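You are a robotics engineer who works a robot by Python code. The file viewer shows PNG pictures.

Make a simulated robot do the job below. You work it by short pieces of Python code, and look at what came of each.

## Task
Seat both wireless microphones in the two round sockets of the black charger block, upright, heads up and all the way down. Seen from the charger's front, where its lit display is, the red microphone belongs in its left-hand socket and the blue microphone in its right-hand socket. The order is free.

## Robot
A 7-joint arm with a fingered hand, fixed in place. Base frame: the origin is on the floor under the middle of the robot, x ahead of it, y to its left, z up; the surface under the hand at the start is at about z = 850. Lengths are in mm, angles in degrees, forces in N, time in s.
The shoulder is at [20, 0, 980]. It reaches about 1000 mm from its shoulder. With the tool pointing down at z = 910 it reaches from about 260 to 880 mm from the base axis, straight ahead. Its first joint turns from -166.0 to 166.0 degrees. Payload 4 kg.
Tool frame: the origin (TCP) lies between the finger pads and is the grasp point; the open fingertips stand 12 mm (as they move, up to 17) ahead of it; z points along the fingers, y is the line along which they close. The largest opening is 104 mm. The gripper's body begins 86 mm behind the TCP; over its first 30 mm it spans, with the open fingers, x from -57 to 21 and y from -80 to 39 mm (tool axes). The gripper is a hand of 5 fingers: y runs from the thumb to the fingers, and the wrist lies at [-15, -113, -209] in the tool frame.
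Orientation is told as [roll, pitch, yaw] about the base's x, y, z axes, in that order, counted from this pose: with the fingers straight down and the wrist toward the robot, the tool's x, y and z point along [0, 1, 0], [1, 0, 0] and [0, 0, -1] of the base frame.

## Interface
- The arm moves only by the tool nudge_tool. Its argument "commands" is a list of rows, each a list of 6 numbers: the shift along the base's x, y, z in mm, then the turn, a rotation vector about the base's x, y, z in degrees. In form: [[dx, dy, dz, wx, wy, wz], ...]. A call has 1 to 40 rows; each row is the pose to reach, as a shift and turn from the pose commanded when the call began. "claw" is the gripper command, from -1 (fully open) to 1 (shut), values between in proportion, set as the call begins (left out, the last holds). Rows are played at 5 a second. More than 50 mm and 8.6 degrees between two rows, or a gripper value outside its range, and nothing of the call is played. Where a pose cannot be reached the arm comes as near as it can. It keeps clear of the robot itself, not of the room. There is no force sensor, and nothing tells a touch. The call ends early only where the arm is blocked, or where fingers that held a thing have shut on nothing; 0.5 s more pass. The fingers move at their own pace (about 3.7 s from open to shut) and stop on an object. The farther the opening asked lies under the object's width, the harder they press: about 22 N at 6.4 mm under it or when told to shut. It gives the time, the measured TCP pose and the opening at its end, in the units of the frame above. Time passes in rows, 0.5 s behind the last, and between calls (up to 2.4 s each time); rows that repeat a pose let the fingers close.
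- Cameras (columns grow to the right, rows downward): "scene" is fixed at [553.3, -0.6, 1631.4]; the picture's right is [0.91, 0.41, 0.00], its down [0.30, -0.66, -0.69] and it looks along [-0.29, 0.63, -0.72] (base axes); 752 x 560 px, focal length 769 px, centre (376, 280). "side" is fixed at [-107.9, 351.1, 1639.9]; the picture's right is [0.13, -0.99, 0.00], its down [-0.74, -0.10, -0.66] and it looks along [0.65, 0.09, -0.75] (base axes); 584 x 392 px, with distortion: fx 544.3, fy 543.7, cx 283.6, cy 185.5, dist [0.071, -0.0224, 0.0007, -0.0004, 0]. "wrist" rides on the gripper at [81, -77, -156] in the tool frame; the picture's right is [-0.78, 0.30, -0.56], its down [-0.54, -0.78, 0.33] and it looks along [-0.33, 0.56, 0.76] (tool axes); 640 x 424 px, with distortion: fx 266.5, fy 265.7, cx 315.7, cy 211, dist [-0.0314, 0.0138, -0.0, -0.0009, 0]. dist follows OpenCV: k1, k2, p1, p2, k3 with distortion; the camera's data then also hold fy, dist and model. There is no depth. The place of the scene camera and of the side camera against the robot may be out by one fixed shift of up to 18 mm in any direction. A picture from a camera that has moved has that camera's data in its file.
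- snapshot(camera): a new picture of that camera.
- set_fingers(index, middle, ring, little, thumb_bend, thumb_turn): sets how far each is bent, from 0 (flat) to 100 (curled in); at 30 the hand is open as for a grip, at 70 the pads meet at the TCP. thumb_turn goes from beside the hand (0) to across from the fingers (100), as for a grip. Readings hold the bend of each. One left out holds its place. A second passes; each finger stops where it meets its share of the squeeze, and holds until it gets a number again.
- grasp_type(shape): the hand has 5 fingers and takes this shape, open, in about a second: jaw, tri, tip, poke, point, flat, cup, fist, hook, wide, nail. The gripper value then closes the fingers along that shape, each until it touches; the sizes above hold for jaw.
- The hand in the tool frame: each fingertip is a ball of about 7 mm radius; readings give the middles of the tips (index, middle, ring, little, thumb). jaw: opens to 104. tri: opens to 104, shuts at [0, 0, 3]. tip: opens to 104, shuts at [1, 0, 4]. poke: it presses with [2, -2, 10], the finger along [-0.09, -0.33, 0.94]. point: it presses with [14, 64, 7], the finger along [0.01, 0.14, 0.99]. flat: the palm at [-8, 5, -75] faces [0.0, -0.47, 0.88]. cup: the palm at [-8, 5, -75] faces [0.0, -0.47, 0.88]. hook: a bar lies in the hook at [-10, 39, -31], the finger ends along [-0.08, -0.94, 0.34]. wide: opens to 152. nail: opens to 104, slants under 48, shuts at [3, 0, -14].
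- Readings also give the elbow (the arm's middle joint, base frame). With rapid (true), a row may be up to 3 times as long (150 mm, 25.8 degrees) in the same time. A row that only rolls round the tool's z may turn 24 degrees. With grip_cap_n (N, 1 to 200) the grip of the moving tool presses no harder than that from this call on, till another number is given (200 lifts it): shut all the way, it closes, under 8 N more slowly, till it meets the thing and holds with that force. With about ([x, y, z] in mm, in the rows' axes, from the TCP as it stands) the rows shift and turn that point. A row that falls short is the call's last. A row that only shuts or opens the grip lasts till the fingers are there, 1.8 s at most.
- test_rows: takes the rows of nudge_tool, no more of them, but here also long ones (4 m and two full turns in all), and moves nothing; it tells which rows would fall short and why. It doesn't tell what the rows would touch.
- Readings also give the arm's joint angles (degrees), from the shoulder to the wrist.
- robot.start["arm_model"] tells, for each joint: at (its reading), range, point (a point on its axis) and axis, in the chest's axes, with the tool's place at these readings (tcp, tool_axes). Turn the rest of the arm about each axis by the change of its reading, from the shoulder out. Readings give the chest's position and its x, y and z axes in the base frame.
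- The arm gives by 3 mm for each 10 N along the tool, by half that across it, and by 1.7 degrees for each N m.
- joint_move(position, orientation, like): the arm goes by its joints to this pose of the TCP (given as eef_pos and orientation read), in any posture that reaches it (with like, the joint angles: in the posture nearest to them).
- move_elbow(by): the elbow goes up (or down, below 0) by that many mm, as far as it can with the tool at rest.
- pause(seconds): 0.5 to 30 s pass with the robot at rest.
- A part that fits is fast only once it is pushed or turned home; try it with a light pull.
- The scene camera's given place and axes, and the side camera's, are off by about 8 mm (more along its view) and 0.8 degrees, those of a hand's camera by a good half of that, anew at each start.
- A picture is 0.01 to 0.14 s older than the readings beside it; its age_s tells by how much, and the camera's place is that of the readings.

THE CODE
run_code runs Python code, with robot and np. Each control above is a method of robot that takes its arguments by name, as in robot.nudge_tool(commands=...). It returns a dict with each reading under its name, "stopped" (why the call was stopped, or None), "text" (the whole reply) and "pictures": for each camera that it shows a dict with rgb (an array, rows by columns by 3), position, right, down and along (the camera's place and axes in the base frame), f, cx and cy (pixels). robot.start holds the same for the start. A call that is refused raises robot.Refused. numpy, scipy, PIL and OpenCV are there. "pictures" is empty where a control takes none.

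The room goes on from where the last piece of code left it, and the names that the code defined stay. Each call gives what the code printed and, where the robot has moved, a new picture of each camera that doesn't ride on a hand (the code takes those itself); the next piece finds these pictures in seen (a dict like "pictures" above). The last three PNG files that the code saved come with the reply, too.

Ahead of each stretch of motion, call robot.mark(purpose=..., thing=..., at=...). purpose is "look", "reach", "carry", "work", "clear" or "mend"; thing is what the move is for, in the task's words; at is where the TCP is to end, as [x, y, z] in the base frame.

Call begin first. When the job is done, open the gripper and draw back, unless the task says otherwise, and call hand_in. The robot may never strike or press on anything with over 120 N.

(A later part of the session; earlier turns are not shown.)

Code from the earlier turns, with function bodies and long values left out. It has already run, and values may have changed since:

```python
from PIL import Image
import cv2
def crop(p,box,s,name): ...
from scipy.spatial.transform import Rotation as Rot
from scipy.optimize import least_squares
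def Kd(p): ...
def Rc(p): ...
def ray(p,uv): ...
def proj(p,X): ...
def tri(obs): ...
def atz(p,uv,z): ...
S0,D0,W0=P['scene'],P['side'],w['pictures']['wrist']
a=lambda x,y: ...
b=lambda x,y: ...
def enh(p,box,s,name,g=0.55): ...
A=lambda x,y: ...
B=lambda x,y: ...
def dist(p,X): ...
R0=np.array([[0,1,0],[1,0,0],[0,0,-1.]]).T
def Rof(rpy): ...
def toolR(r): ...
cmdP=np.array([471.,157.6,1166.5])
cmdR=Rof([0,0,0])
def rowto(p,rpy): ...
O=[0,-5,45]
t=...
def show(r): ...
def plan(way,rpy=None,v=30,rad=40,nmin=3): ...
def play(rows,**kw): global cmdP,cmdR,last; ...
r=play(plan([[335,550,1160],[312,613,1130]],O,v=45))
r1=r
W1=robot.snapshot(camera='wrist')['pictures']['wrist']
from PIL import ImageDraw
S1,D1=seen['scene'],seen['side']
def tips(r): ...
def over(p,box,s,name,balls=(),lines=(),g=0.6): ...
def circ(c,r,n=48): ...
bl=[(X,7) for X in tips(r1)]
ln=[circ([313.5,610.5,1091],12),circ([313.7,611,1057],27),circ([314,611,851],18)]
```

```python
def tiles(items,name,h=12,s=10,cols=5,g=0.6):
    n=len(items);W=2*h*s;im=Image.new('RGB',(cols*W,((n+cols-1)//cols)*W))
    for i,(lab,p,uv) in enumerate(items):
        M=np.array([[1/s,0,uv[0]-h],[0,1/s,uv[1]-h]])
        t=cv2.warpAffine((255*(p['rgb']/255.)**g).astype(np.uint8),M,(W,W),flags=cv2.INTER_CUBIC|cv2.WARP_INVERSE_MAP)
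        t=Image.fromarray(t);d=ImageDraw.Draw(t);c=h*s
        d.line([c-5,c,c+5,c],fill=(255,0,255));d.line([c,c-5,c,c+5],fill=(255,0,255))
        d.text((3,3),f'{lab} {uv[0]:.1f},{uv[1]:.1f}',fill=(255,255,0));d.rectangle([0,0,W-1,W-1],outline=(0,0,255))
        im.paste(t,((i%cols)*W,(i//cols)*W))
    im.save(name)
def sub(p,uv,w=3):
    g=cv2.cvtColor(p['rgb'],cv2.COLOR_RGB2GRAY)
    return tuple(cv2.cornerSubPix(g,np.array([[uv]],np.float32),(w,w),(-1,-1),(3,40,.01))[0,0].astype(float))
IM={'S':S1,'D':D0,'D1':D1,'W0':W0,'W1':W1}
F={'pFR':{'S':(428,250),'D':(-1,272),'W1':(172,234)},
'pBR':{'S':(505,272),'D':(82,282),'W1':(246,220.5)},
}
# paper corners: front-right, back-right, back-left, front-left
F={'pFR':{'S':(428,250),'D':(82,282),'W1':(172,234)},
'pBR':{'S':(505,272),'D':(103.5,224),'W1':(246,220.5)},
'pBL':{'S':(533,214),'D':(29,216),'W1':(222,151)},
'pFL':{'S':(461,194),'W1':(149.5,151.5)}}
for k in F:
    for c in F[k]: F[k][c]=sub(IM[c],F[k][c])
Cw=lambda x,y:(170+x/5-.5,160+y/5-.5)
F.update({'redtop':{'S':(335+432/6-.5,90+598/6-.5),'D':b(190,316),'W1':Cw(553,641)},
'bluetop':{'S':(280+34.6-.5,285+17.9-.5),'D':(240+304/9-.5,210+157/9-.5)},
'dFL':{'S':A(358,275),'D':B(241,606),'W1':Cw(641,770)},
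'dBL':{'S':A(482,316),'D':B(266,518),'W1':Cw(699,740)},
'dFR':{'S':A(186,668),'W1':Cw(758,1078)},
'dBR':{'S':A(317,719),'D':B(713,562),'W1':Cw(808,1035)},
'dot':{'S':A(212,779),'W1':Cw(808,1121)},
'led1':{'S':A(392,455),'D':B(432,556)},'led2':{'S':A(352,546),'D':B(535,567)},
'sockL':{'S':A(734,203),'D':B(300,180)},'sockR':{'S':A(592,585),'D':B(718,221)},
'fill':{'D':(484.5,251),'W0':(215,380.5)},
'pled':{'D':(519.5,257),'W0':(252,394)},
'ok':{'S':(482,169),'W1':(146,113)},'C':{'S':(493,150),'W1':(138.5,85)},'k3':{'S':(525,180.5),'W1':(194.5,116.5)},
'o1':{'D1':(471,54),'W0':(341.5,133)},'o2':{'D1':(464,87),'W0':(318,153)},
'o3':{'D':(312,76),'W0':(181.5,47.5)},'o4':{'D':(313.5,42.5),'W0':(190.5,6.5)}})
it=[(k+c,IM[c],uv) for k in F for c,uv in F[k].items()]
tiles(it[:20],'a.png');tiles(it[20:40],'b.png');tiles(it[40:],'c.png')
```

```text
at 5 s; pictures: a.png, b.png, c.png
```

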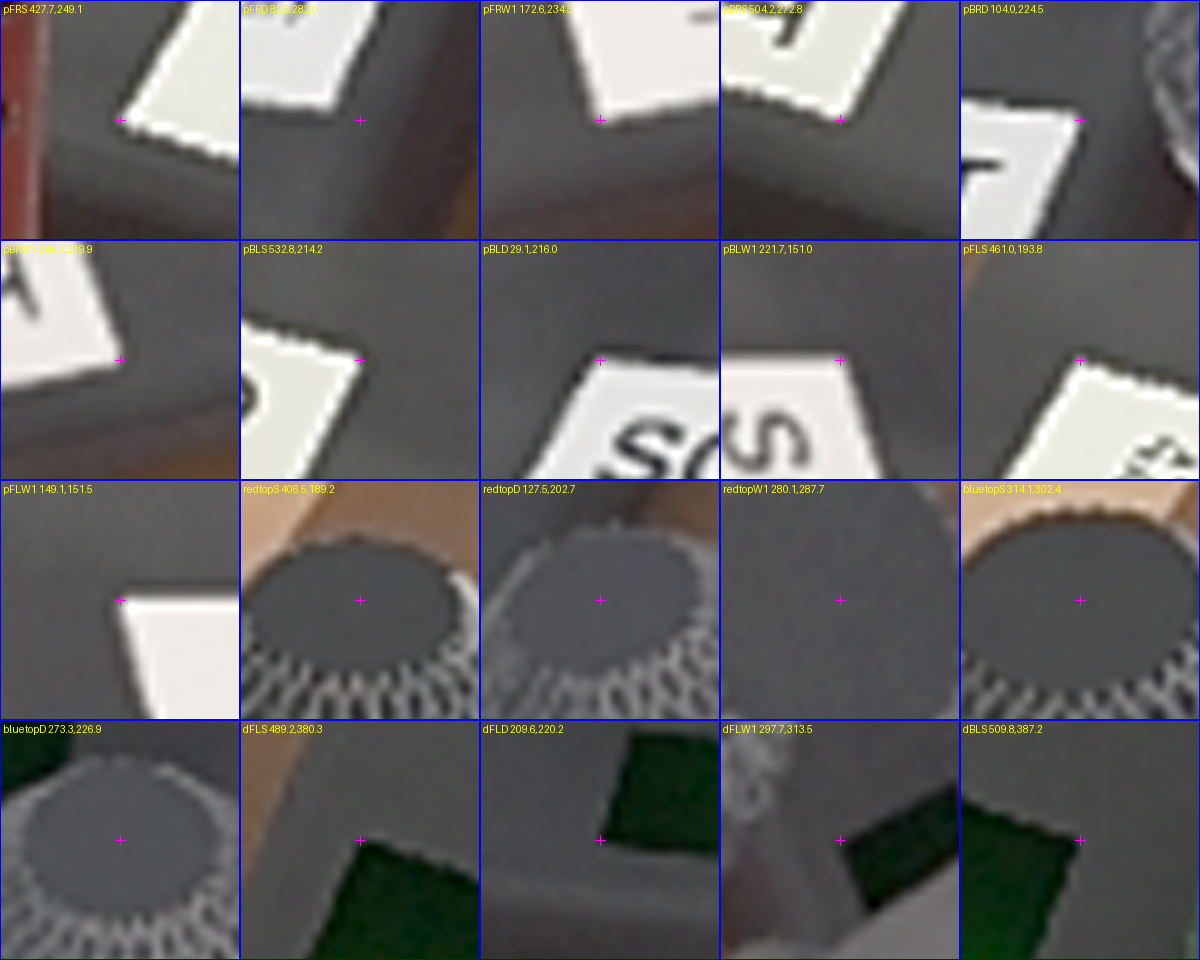

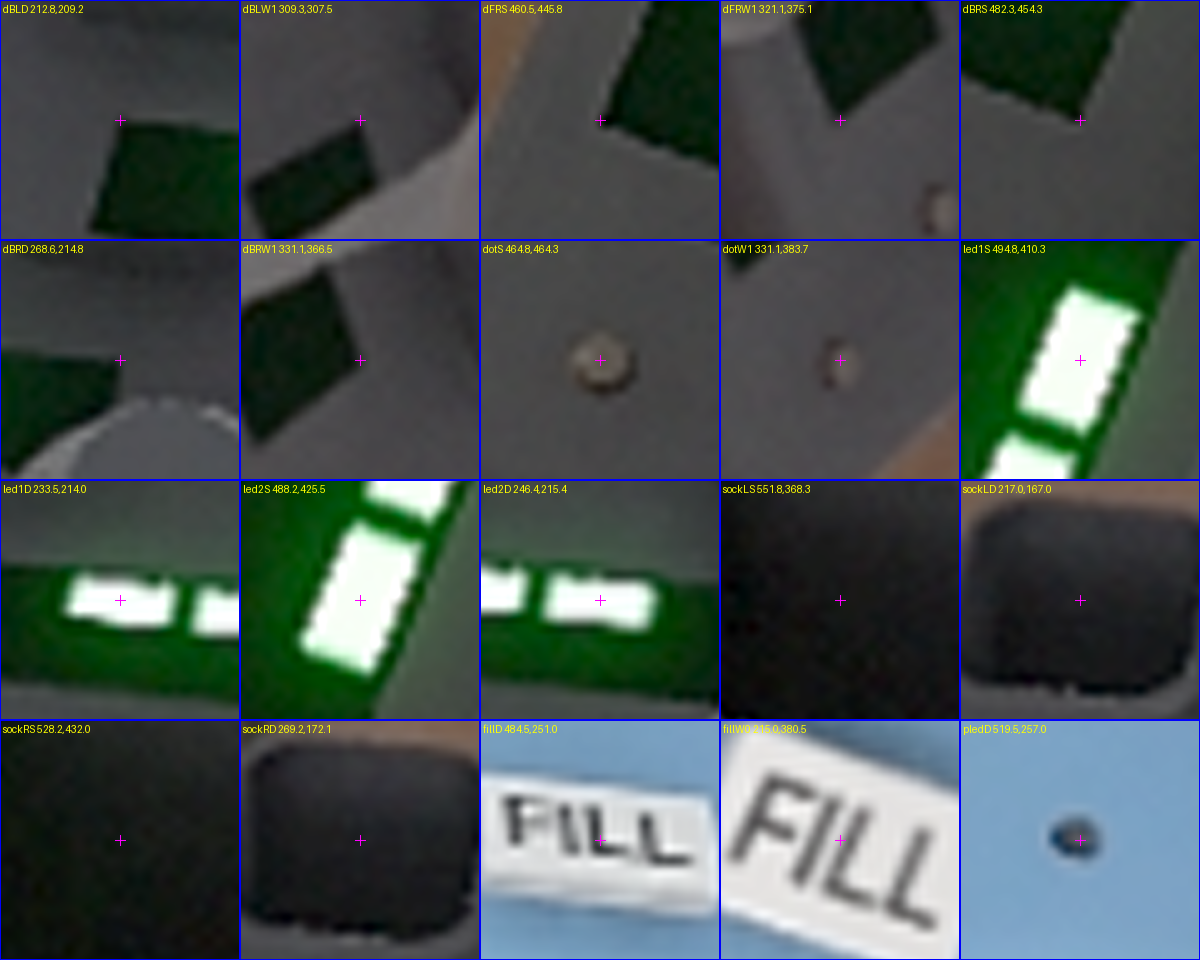

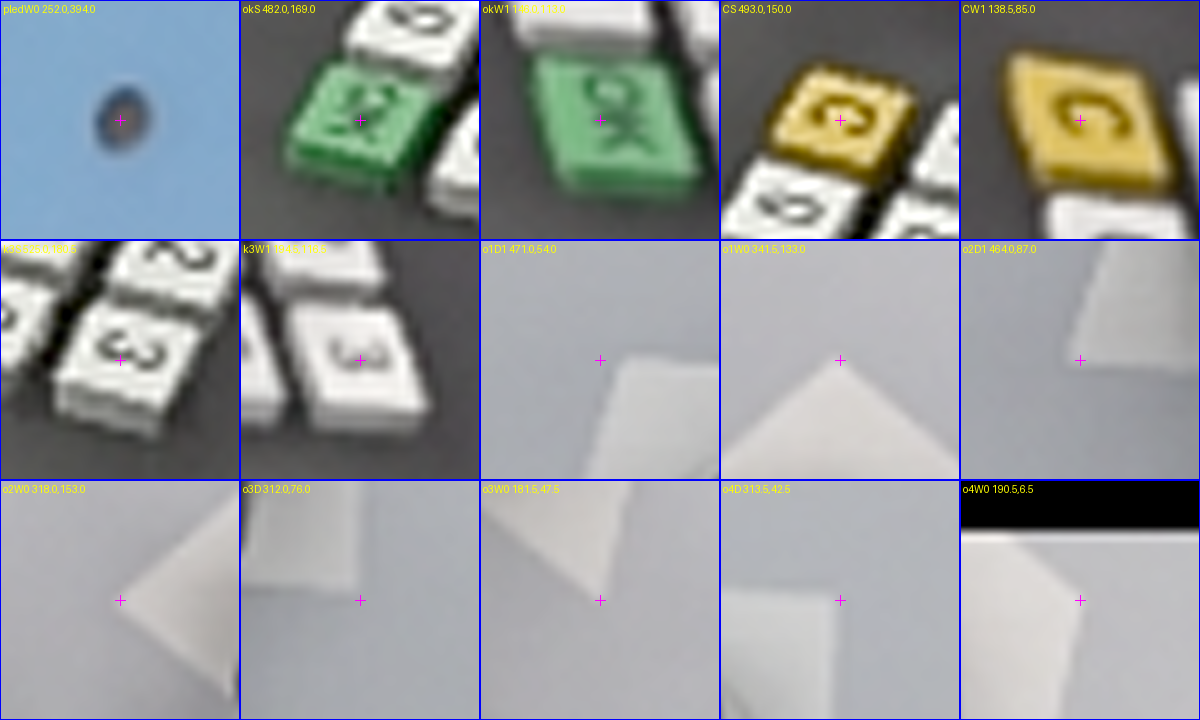

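```python
def adj(k,c,dx,dy): F[k][c]=(F[k][c][0]+dx,F[k][c][1]+dy)
adj('pFR','D',-2.7,-.8);adj('pBL','W1',.6,-.3);adj('pFR','W1',-.2,.4);adj('pBR','W1',.4,.3);adj('redtop','S',-1,.5)
adj('fill','D',-.7,-.9);adj('fill','W0',-.3,.8);adj('pled','D',-.4,-.2);adj('ok','S',.1,-.7);adj('ok','W1',1.5,-.6)
adj('C','S',.2,-.5);adj('C','W1',.8,-.3);adj('k3','S',.8,-.9);adj('k3','W1',-.4,-.5)
adj('o1','D1',2.1,-.5);adj('o2','D1',-1.2,0);adj('o3','D',-.4,-.9);adj('o3','W0',.4,0);adj('o4','D',-.4,-.3)
# fingertip observations: (image, reading, finger, uv, sigma)
TO=[('S',r1,4,(335+160/6-.5,90+490/6-.5),1.),('S',r1,1,(335+805/6-.5,90+334/6-.5),1.),('S',r1,3,(335+485/6-.5,90+219/6-.5),1.5),
('D1',r1,4,(60+476/6-.5,100+668/6-.5),1.),('D1',r1,0,(60+160/6-.5,100+315/6-.5),1.5),('D',robot.start,4,(384+558/5-.5,672/5-.5),1.),
('W1',r1,4,Cw(537,1008),2.),('W1',r1,0,Cw(775,162),1.5),('W1',r1,1,Cw(860,218),1.5)]
def corr(p,x,kind):
    q=dict(p);i={'S':0,'D':6,'W':12}[kind]
    R=Rc(p);U,_,Vt=np.linalg.svd(R);R=U@Vt
    q['position']=p['position']+R.T@x[i:i+3]+(x[18:21] if kind!='W' else 0)
    R2=Rot.from_rotvec(x[i+3:i+6],degrees=True).as_matrix()@R
    q['right'],q['down'],q['along']=R2;return q
def BA():
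    global CX,PT
    keys=list(F);X0=np.array([tri([(IM[c],uv) for c,uv in F[k].items()])[0] for k in keys])
    Ws=[c for c in IM if c[0]=='W']
    sig=np.r_[4,4,7,.5,.5,.5,4,4,7,.5,.5,.5,2.5,2.5,4.5,.3,.3,.3,8,8,8,np.tile([.5,.5,.5,.1,.1,.1],len(Ws))];n=len(sig)
    def res(x,pr=False):
        C={c:corr(IM[c],x,c[0]) for c in IM}
        for j,c in enumerate(Ws):
            y=np.zeros(21);y[12:18]=x[21+6*j:27+6*j];C[c]=corr(C[c],y,'W')
        X=x[n:].reshape(-1,3);o=[x[:n]/sig]
        for k,Xk in zip(keys,X):
            for c,uv in F[k].items():
                e=proj(C[c],Xk)[0]-uv;o.append(e/.5)
                if pr and np.abs(e).max()>.8: print(k,c,e.round(1))
        for c,r,f,uv,s in TO:
            e=proj(C[c],tips(r)[f])[0]-uv;o.append(e/s)
            if pr: print('tip',c,f,e.round(1))
        return np.concatenate(o)
    s=least_squares(res,np.r_[np.zeros(n),X0.ravel()],loss='soft_l1',f_scale=2)
    res(s.x,True);CX=s.x[:21];print(CX.round(2).reshape(-1,3))
    sd=np.sqrt(np.diag(np.linalg.inv(s.jac.T@s.jac)))[n:].reshape(-1,3)
    PT=dict(zip(keys,s.x[n:].reshape(-1,3)))
    for k,d in zip(keys,sd): print(k,PT[k].round(1),d.round(1))
BA()
```

```text
tip S 4 [-0.6  0.1]
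tip S 1 [-1.3  0.3]
tip S 3 [1.9 0.7]
tip D1 4 [-0.1 -0. ]
tip D1 0 [ 0.8 -0. ]
tip D 4 [ 0.2 -0.6]
tip W1 4 [ 1.2 -2.2]
tip W1 0 [0.5 0.3]
tip W1 1 [-1.1  0. ]
[[-1.160e+00  1.140e+00 -1.320e+00]
 [-3.100e-01  3.400e-01  1.000e-02]
 [-3.800e-01  2.400e-01  5.210e+00]
 [ 3.300e-01  7.000e-02  1.000e-02]
 [ 9.400e-01  1.070e+00  1.292e+01]
 [ 1.700e-01  4.000e-02  1.800e-01]
 [ 9.200e-01 -4.120e+00 -8.240e+00]]
pFR [295.8 719.3 890.2] [1.2 1.5 2.3]
pBR [406.2 719.8 889.8] [1.5 1.6 2.2]
pBL [406.9 849.8 890.5] [1.7 2.3 2.7]
pFL [296.2 850.2 889.8] [1.5 2.8 3.3]
redtop [ 307.5  603.7 1085.8] [0.7 0.7 0.9]
bluetop [ 294.   414.1 1085.3] [0.9 0.8 1.3]
dFL [444.  549.8 880. ] [1.5 1.2 2.1]
dBL [469.2 550.  880.1] [1.5 1.2 2.1]
dFR [444.2 450.5 880.8] [1.5 1.2 2.2]
dBR [469.4 450.9 879.5] [1.6 1.1 2.2]
dot [456.4 430.5 880.7] [1.6 1.2 2.3]
led1 [463.6 511.9 879.6] [1.6 1.3 2.4]
led2 [463.3 489.  879.8] [1.6 1.2 2.4]
sockL [511.  545.3 944.6] [1.6 1.3 2. ]
sockR [511.1 455.1 944.7] [1.6 1.2 2.1]
fill [380.4 121.3 966.8] [1.5 1.2 2.5]
pled [380.4  70.4 960.1] [1.5 1.4 2.6]
ok [306.7 914.6 895.7] [1.6 3.5 3.6]
C [306.7 967.1 895.4] [1.8 4.2 4. ]
k3 [375.6 915.  896. ] [1.8 3.2 3.2]
o1 [ 791.9  111.7 1016. ] [25.6  7.6 18.2]
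o2 [813.  105.6 921.3] [14.3  4.5 11.9]
o3 [799.4 410.8 932.5] [5.  1.9 4.2]
o4 [ 798.3  410.7 1010.6] [4.9 1.8 3.7]
at 5 s; pictures: none, as the robot has not moved
```

```python
np.set_printoptions(suppress=True)
cS=lambda p:corr(p,CX,'S');cD=lambda p:corr(p,CX,'D');cW=lambda p:corr(p,CX,'W')
def rsq(c,h=22,r=11):
    o=[]
    for q,(sx,sy) in enumerate([(1,1),(-1,1),(-1,-1),(1,-1)]):
        for t in np.linspace(q*np.pi/2,(q+1)*np.pi/2,7): o.append([sx*(h-r)+r*np.cos(t),sy*(h-r)+r*np.sin(t),0])
    for t in np.linspace(-(h-r),h-r,7): o+= [[t,h,0],[t,-h,0],[h,t,0],[-h,t,0]]
    return np.array(c)+np.array(o)
def micl(x,y,z=850): return [circ([x,y,z+235.5],12),circ([x,y,z+203],27),circ([x,y,z+171],18),circ([x,y,z],18)]
ln=micl(307.5,603.7)+micl(294,414.1)+[rsq(PT['sockL']),rsq(PT['sockR'])]
over(cS(S1),(280,170,600,470),4,'a.png',bl,ln)
over(cD(D0),(100,145,310,335),6,'b.png',[],ln)
over(cW(W1),(170,240,400,410),5,'c.png',bl,ln);
```

```text
at 5 s; pictures: a.png, b.png, c.png
```

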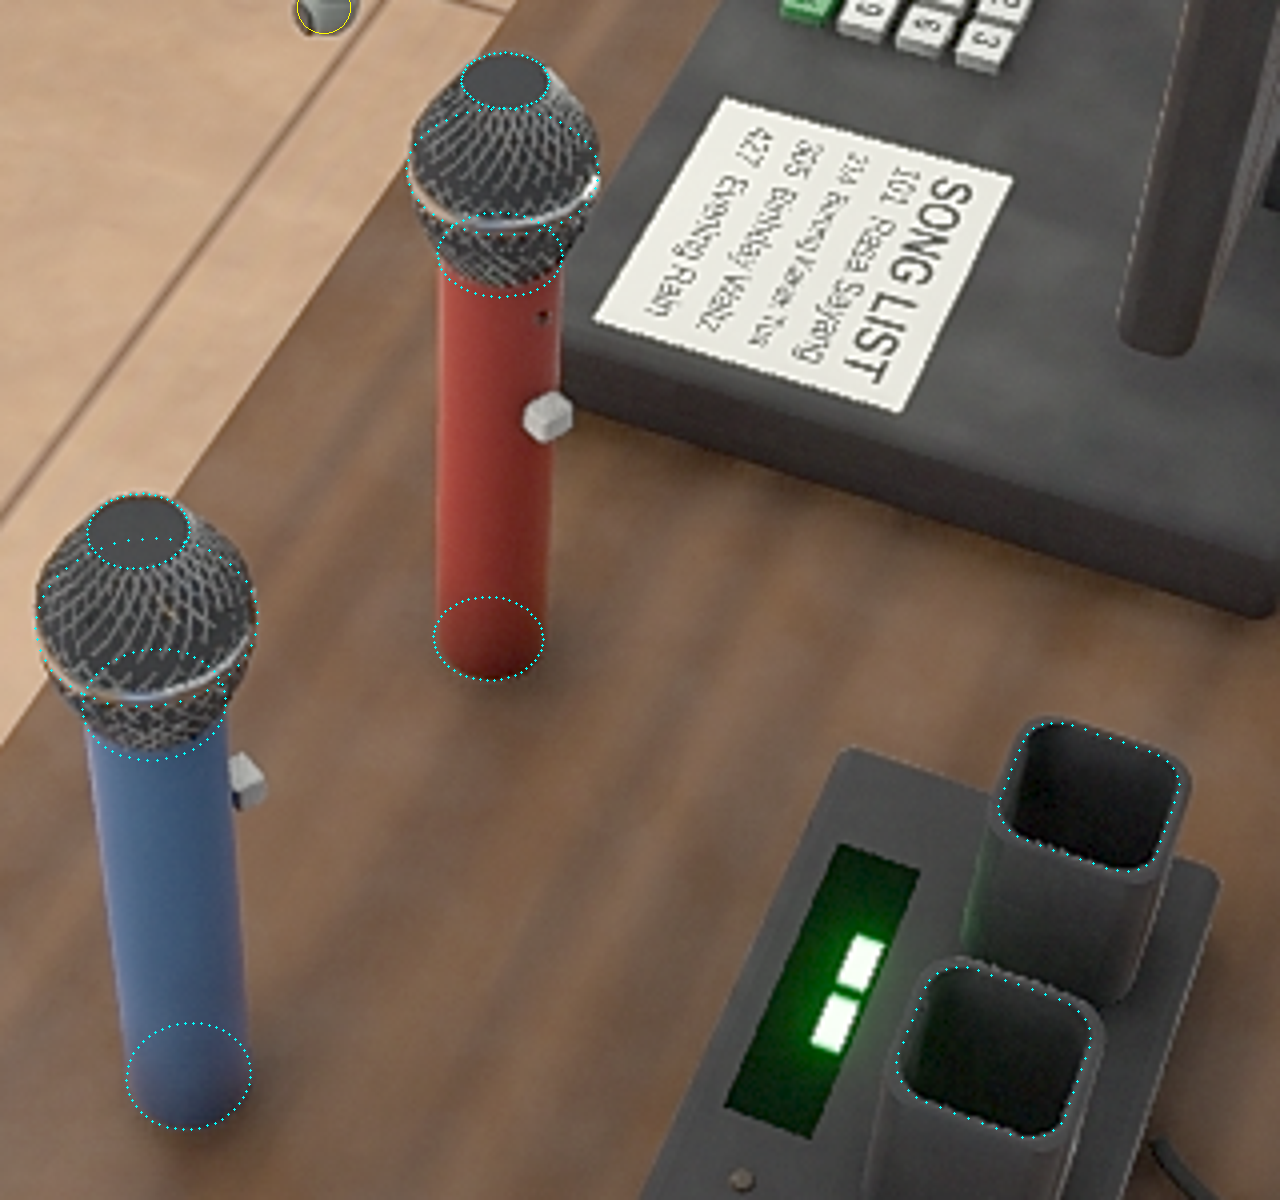

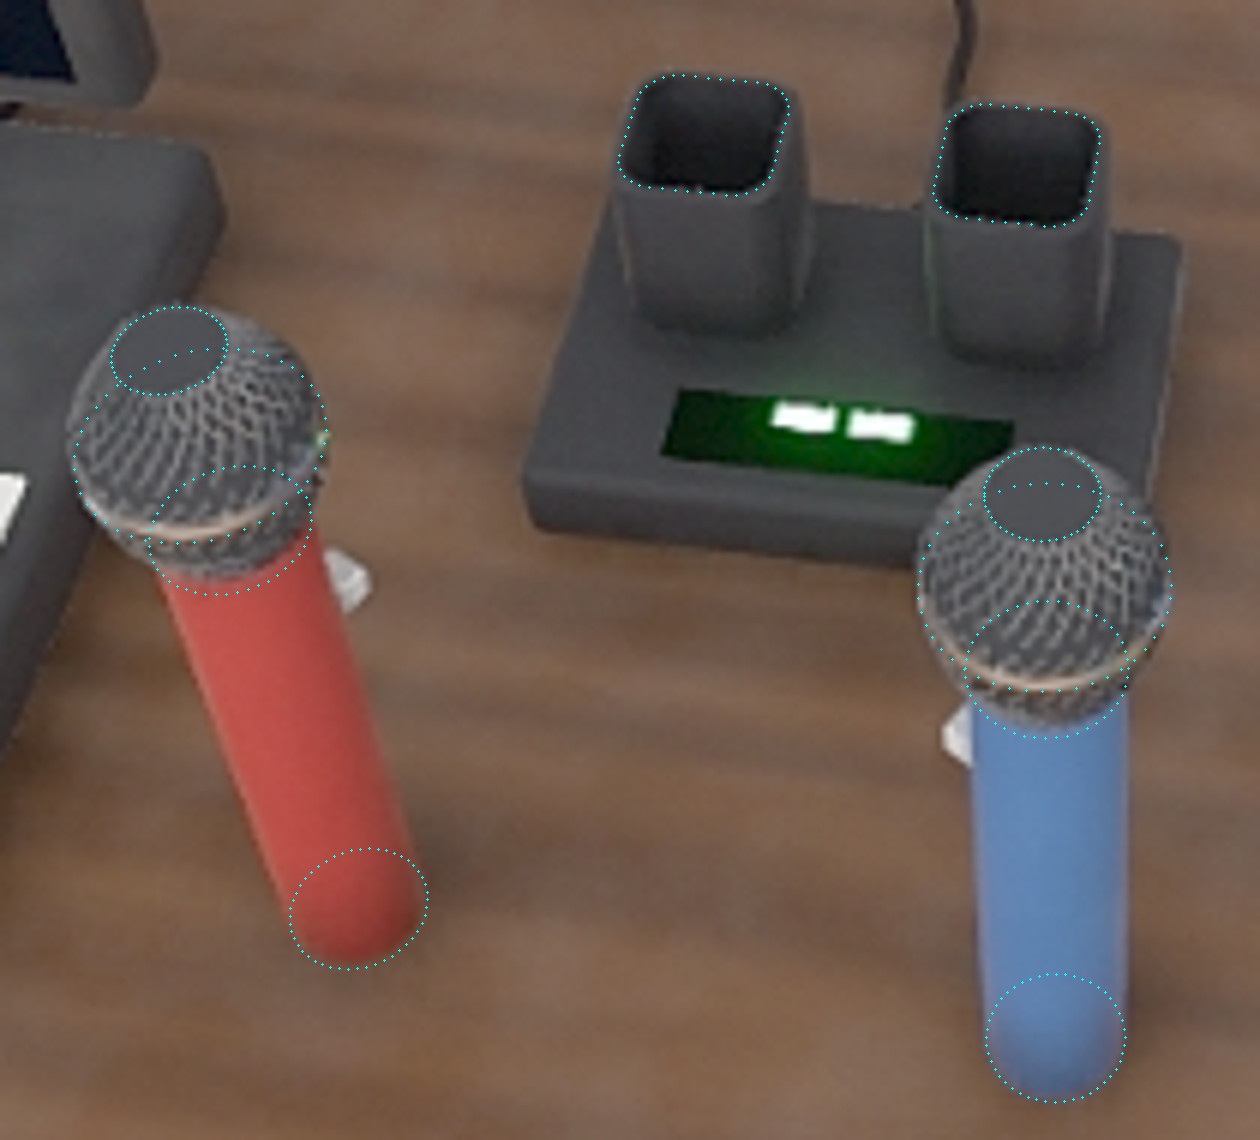

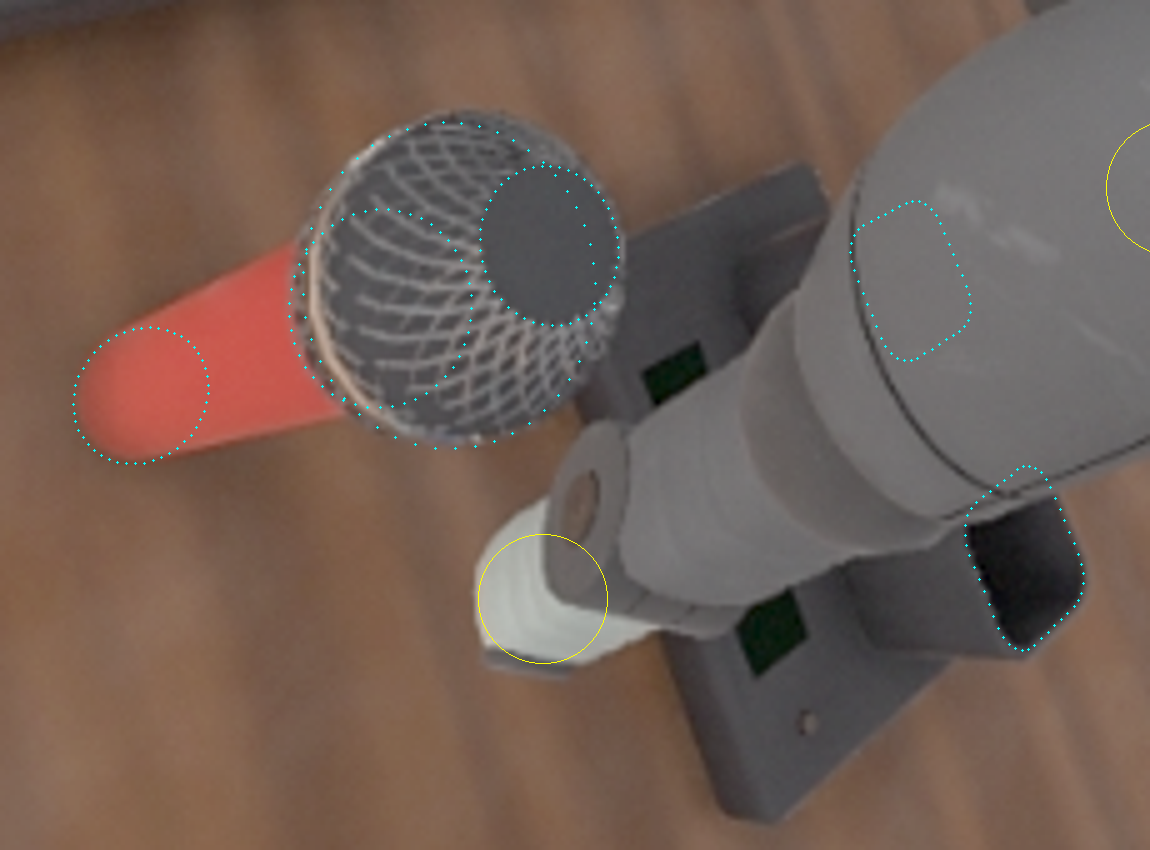

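```python
def totool(r,X): return (np.array(X)-r['eef_pos'])@toolR(r)
def attoolx(p,r,uv,x):
    o,v=ray(p,uv);o=totool(r,o);v=v@toolR(r);return (o+v*(x-o[0])/v[0]).round(1)
print('ring PIP',attoolx(cW(W1),r1,Cw(1063,367),-19))
sa=lambda x,y:(335+x/6-.5,90+y/6-.5)
for n,uv,x in (('little PIP',(662,318),-46),('little DIP',(530,315),-45),('ring PIP',(697,305),-33),('mid PIP',(850,140),-17),('mid DIP',(856,277),-17),('thumb IP',(205,400),-9)):
    print(n,attoolx(cS(S1),r1,sa(*uv),x))
```

```text
ring PIP [-19.   22.6 -39. ]
little PIP [-46.   16.9 -40.3]
little DIP [-45.   -5.9 -48. ]
ring PIP [-33.   28.9 -29.9]
mid PIP [-17.   64.6 -41.5]
mid DIP [-17.   66.2 -12.3]
thumb IP [ -9.  -51.8 -20.9]
at 5 s; pictures: none, as the robot has not moved
```

```python
robot.mark(purpose='reach',thing='red microphone',at=[308,604.3,1054])
r=play(plan([[308,604.3,1100],[308,604.3,1054]],v=22),claw=-0.45)
if not r['stopped']:
    r=play([[0]*6],claw=1)
r2=r
W2=robot.snapshot(camera='wrist')['pictures']['wrist'];S2=robot.snapshot(camera='scene')['pictures']['scene']
bl=[(X,7) for X in tips(r2)]
over(cS(S2),(330,130,490,350),5,'a.png',bl,ln)
over(cW(W2),(170,170,400,380),5,'c.png',bl,ln);
```

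```text
stopped None
clock 6.4
eef_pos [306.9, 604.4, 1053.3]
orientation [-0.2, -4.9, 44.9]
finger_gap 74.3
bend [41.0, 41.0, 95.0, 96.0, 42.0, 99.0]
fingertips [[8.8, 45.1, 3.7], [-9.2, 45.1, 3.8], [-25.3, -7.0, -55.0], [-35.9, -7.7, -62.3], [-0.5, -45.8, 3.1]]
joint angles [74.9, -39.3, 116.1, 74.1, 34.3, 44.9, 0.4]
elbow [-41.5, 233.0, 1272.3]
cmd [ 308.   604.3 1054. ]
stopped None
clock 8.4
eef_pos [307.2, 604.0, 1053.3]
orientation [-0.2, -4.7, 44.9]
finger_gap 41.4
bend [53.0, 54.0, 99.0, 100.0, 55.0, 100.0]
fingertips [[8.7, 29.0, 4.3], [-9.0, 28.4, 4.5], [-25.2, -6.7, -61.8], [-35.6, -8.3, -67.0], [-0.3, -31.1, 3.2]]
joint angles [75.0, -39.4, 116.1, 74.1, 34.3, 45.1, 0.4]
elbow [-38.8, 233.5, 1274.3]
cmd [ 308.   604.3 1054. ]
at 8 s; pictures: scene, side, a.png, c.png
```

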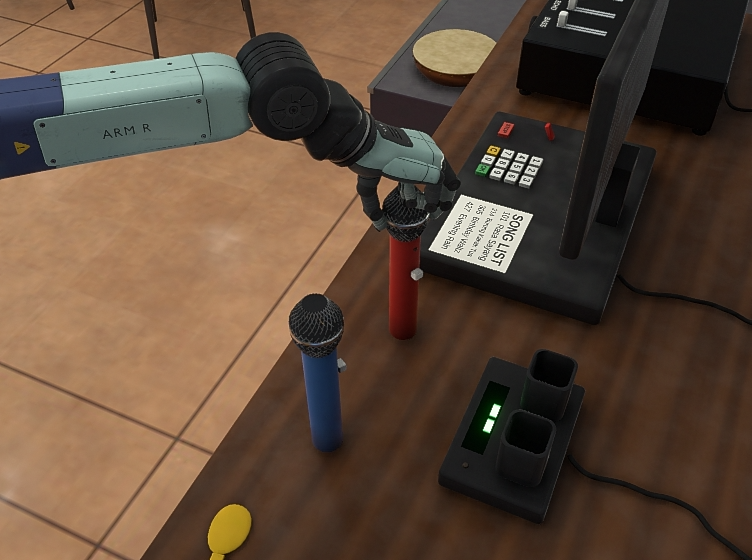

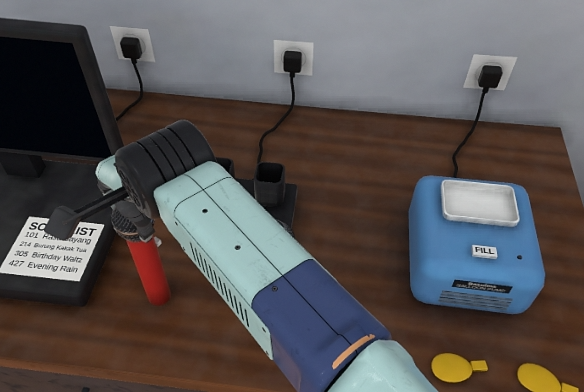

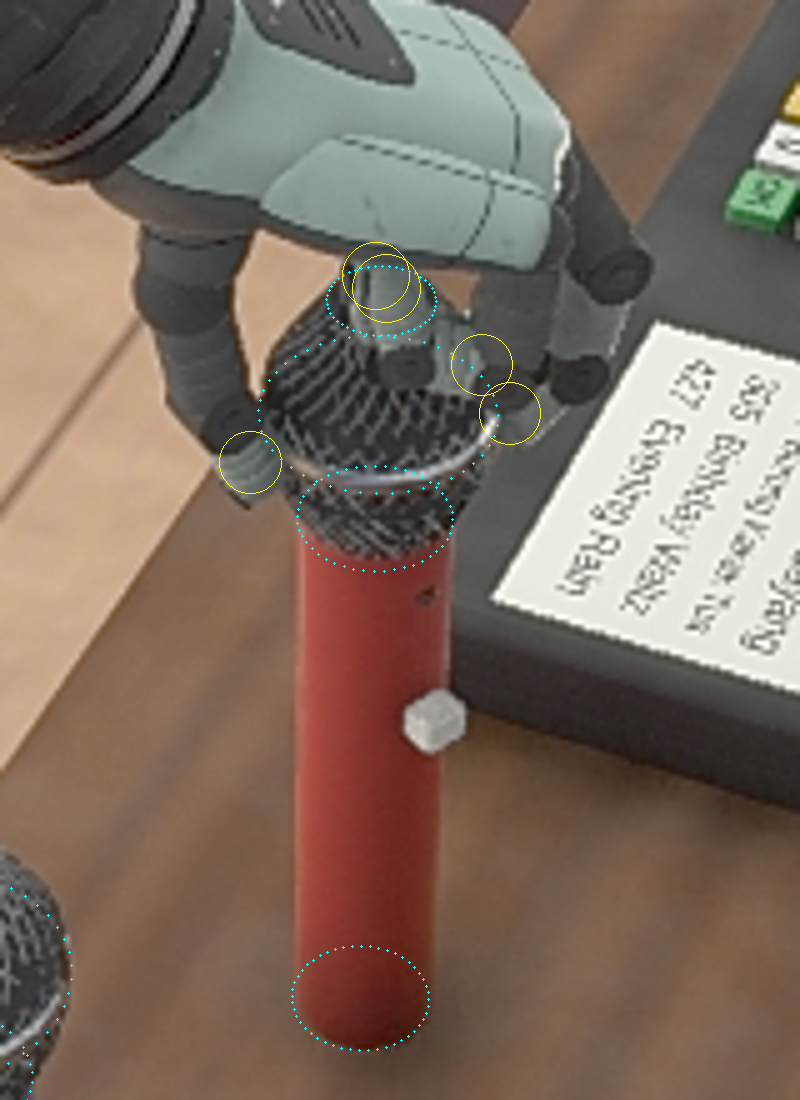

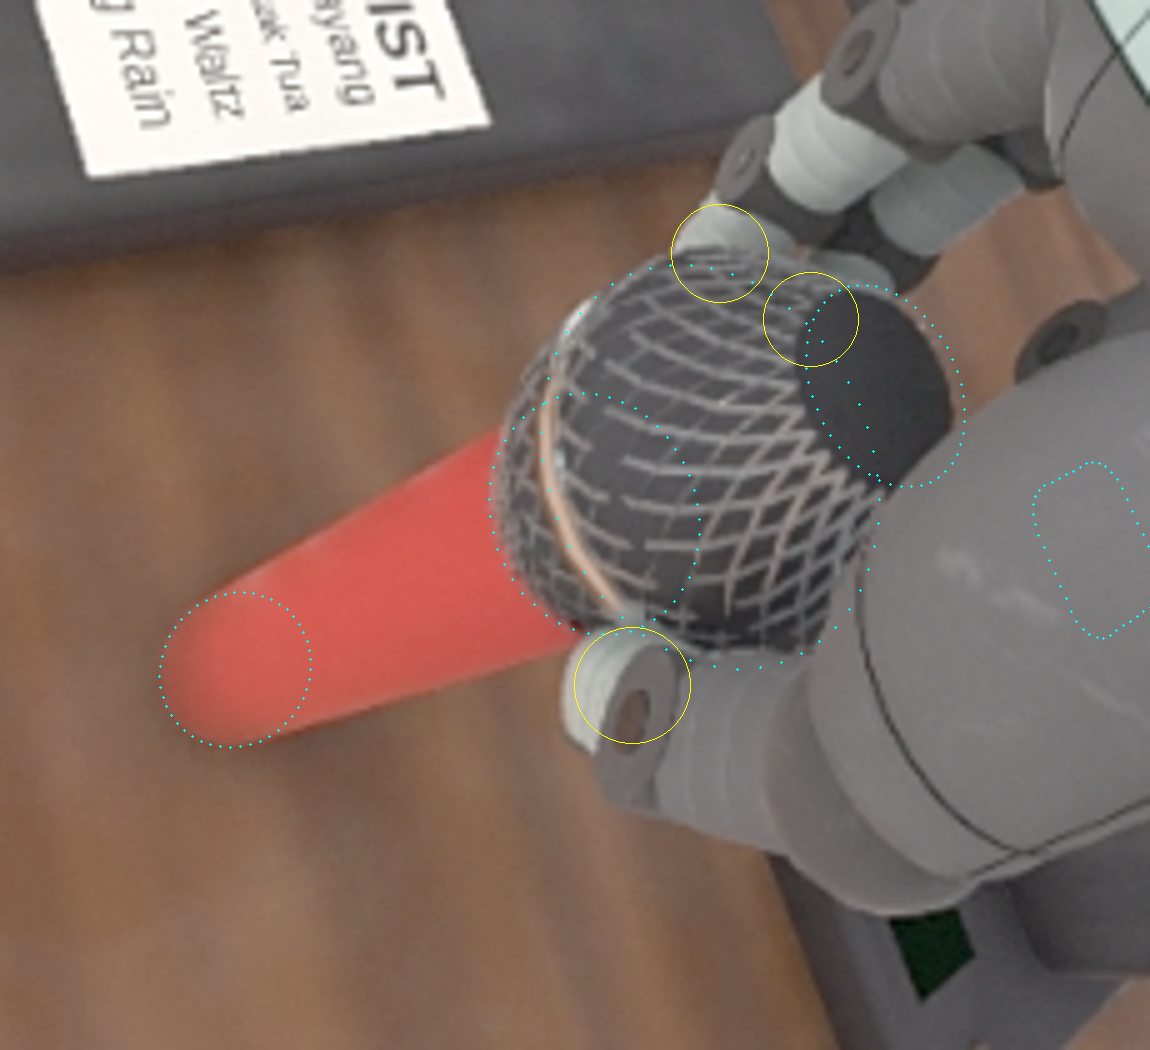

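```python
robot.mark(purpose='carry',thing='red microphone',at=[511.6,545.7,1084])
r=play(plan([[308,604.3,1125],[400,578,1174],[511.6,545.7,1163]],v=30,rad=45))
def look(r,sock,boxS,boxD):
    W=robot.snapshot(camera='wrist')['pictures']['wrist'];S=robot.snapshot(camera='scene')['pictures']['scene'];D=robot.snapshot(camera='side')['pictures']['side']
    p=r['eef_pos'];l=micl(p[0],p[1],p[2]-203.3)+[rsq(PT[sock])]
    over(cS(S),boxS,5,'a.png',[],l);over(cD(D),boxD,6,'b.png',[],l);over(cW(W),(170,170,400,380),5,'c.png',[],l)
    return S,D,W
r3=r;S3,D3,W3=look(r,'sockL',(490,170,660,410),(150,30,290,210))
```

```text
stopped None
clock 11.8
eef_pos [511.3, 546.1, 1163.6]
orientation [0.0, -5.0, 44.8]
finger_gap 40.5
bend [53.0, 54.0, 100.0, 100.0, 55.0, 100.0]
fingertips [[8.7, 29.0, 4.3], [-9.0, 28.4, 4.5], [-24.9, -4.0, -65.6], [-37.2, -5.4, -70.7], [-0.3, -31.1, 3.2]]
joint angles [113.1, -44.3, 124.7, 40.5, 45.6, 65.6, -12.5]
elbow [124.8, 246.7, 1250.1]
cmd [ 511.6  545.7 1163. ]
at 12 s; pictures: scene, side, a.png, b.png, c.png
```

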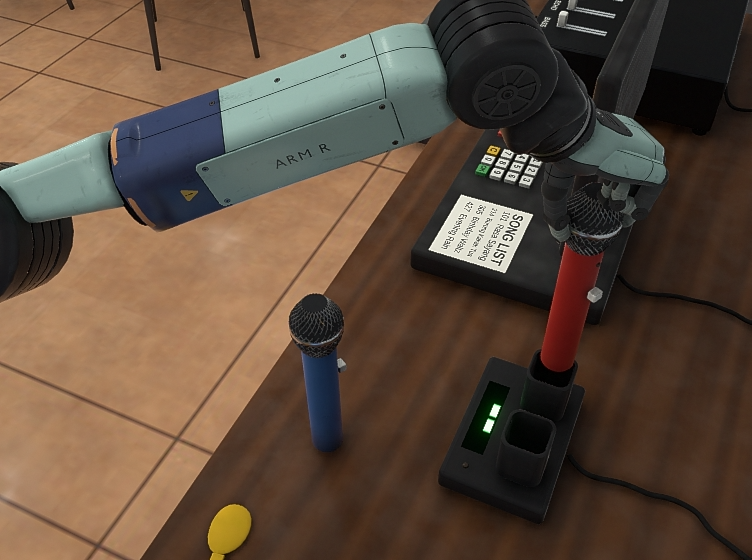

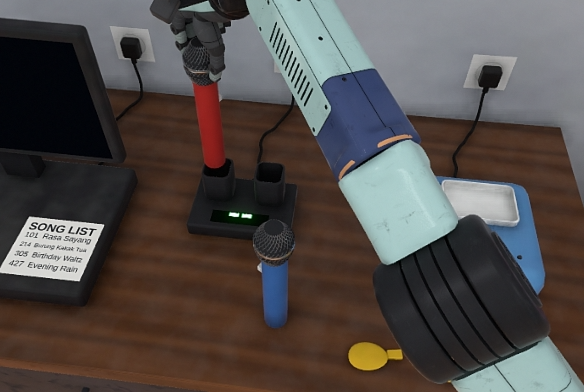

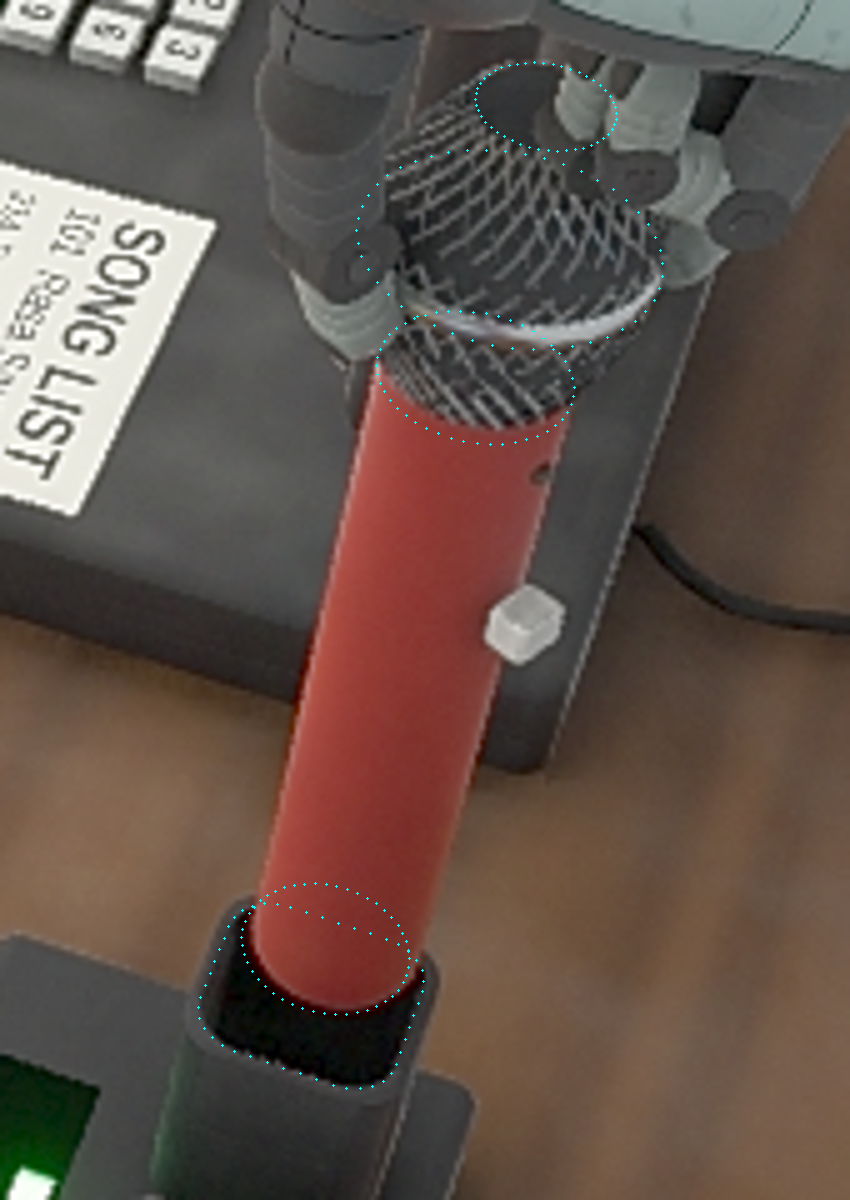

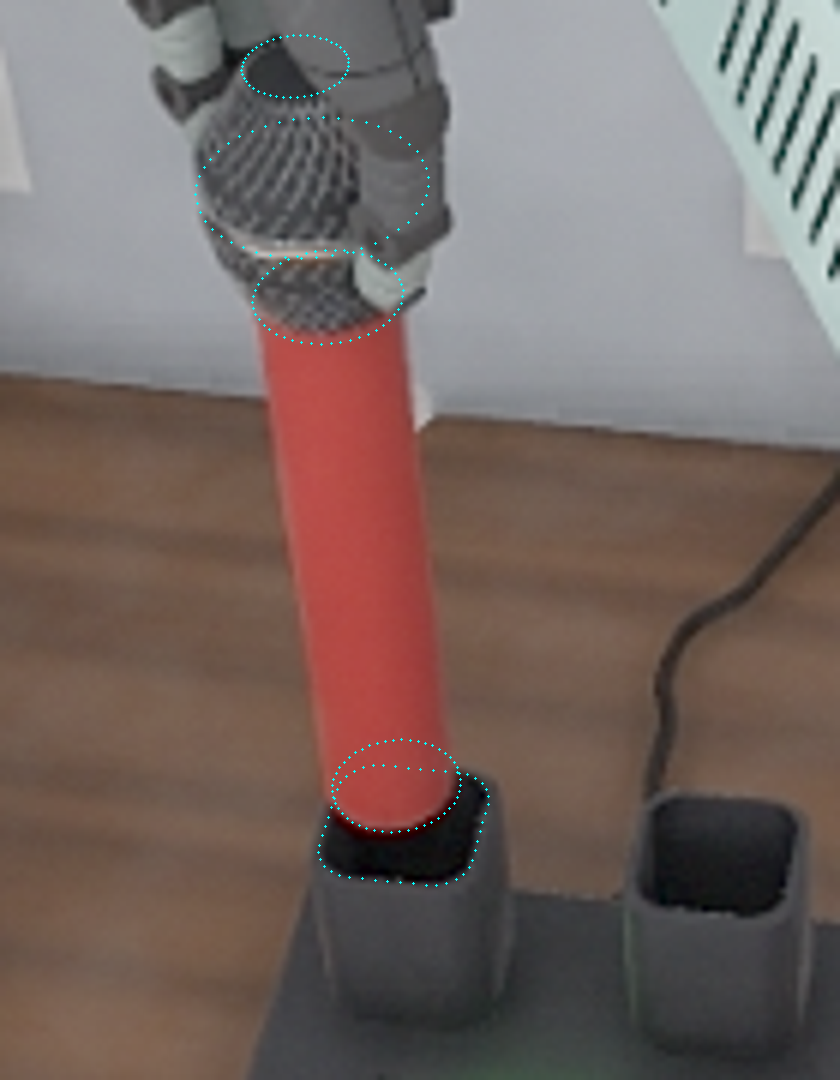

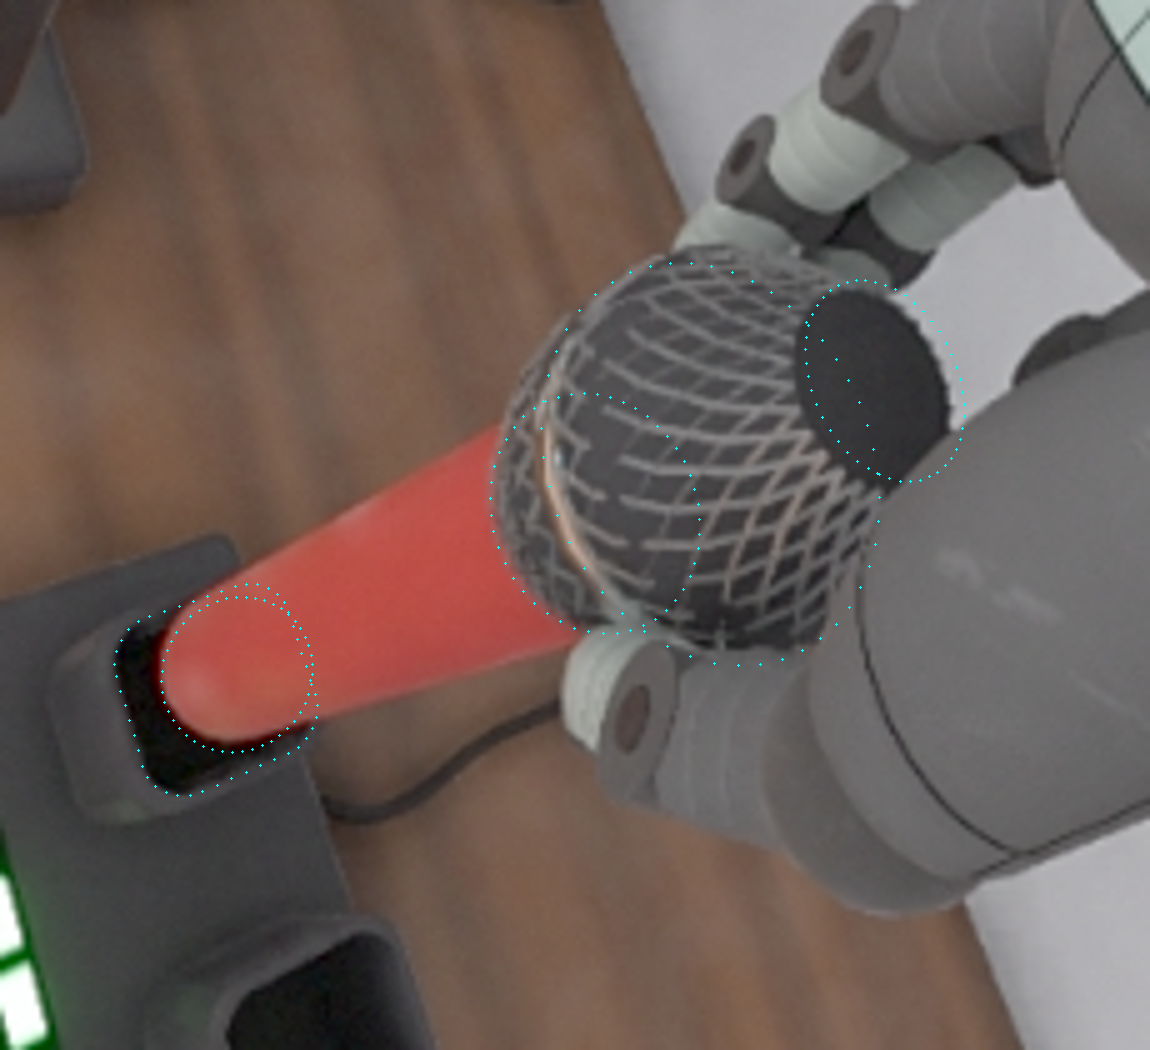

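```python
robot.mark(purpose='carry',thing='red microphone',at=[511,543.9,1082])
r=play(plan([[510.9,543.5,1152],[511,543.9,1082]],v=14,rad=5))
r4=r;S4,D4,W4=look(r,'sockL',(480,230,650,450),(150,60,290,230))
```

```text
stopped None
clock 14.0
eef_pos [510.4, 544.1, 1085.7]
orientation [0.0, -5.2, 44.9]
finger_gap 40.8
bend [53.0, 54.0, 100.0, 100.0, 55.0, 100.0]
fingertips [[8.7, 29.0, 4.3], [-9.0, 28.4, 4.5], [-24.9, -4.0, -65.6], [-37.2, -5.4, -70.7], [-0.3, -31.1, 3.2]]
joint angles [107.5, -44.1, 124.8, 55.2, 47.5, 54.2, -18.6]
elbow [100.4, 250.8, 1252.6]
cmd [ 511.   543.9 1082. ]
at 14 s; pictures: scene, side, a.png, b.png, c.png
```

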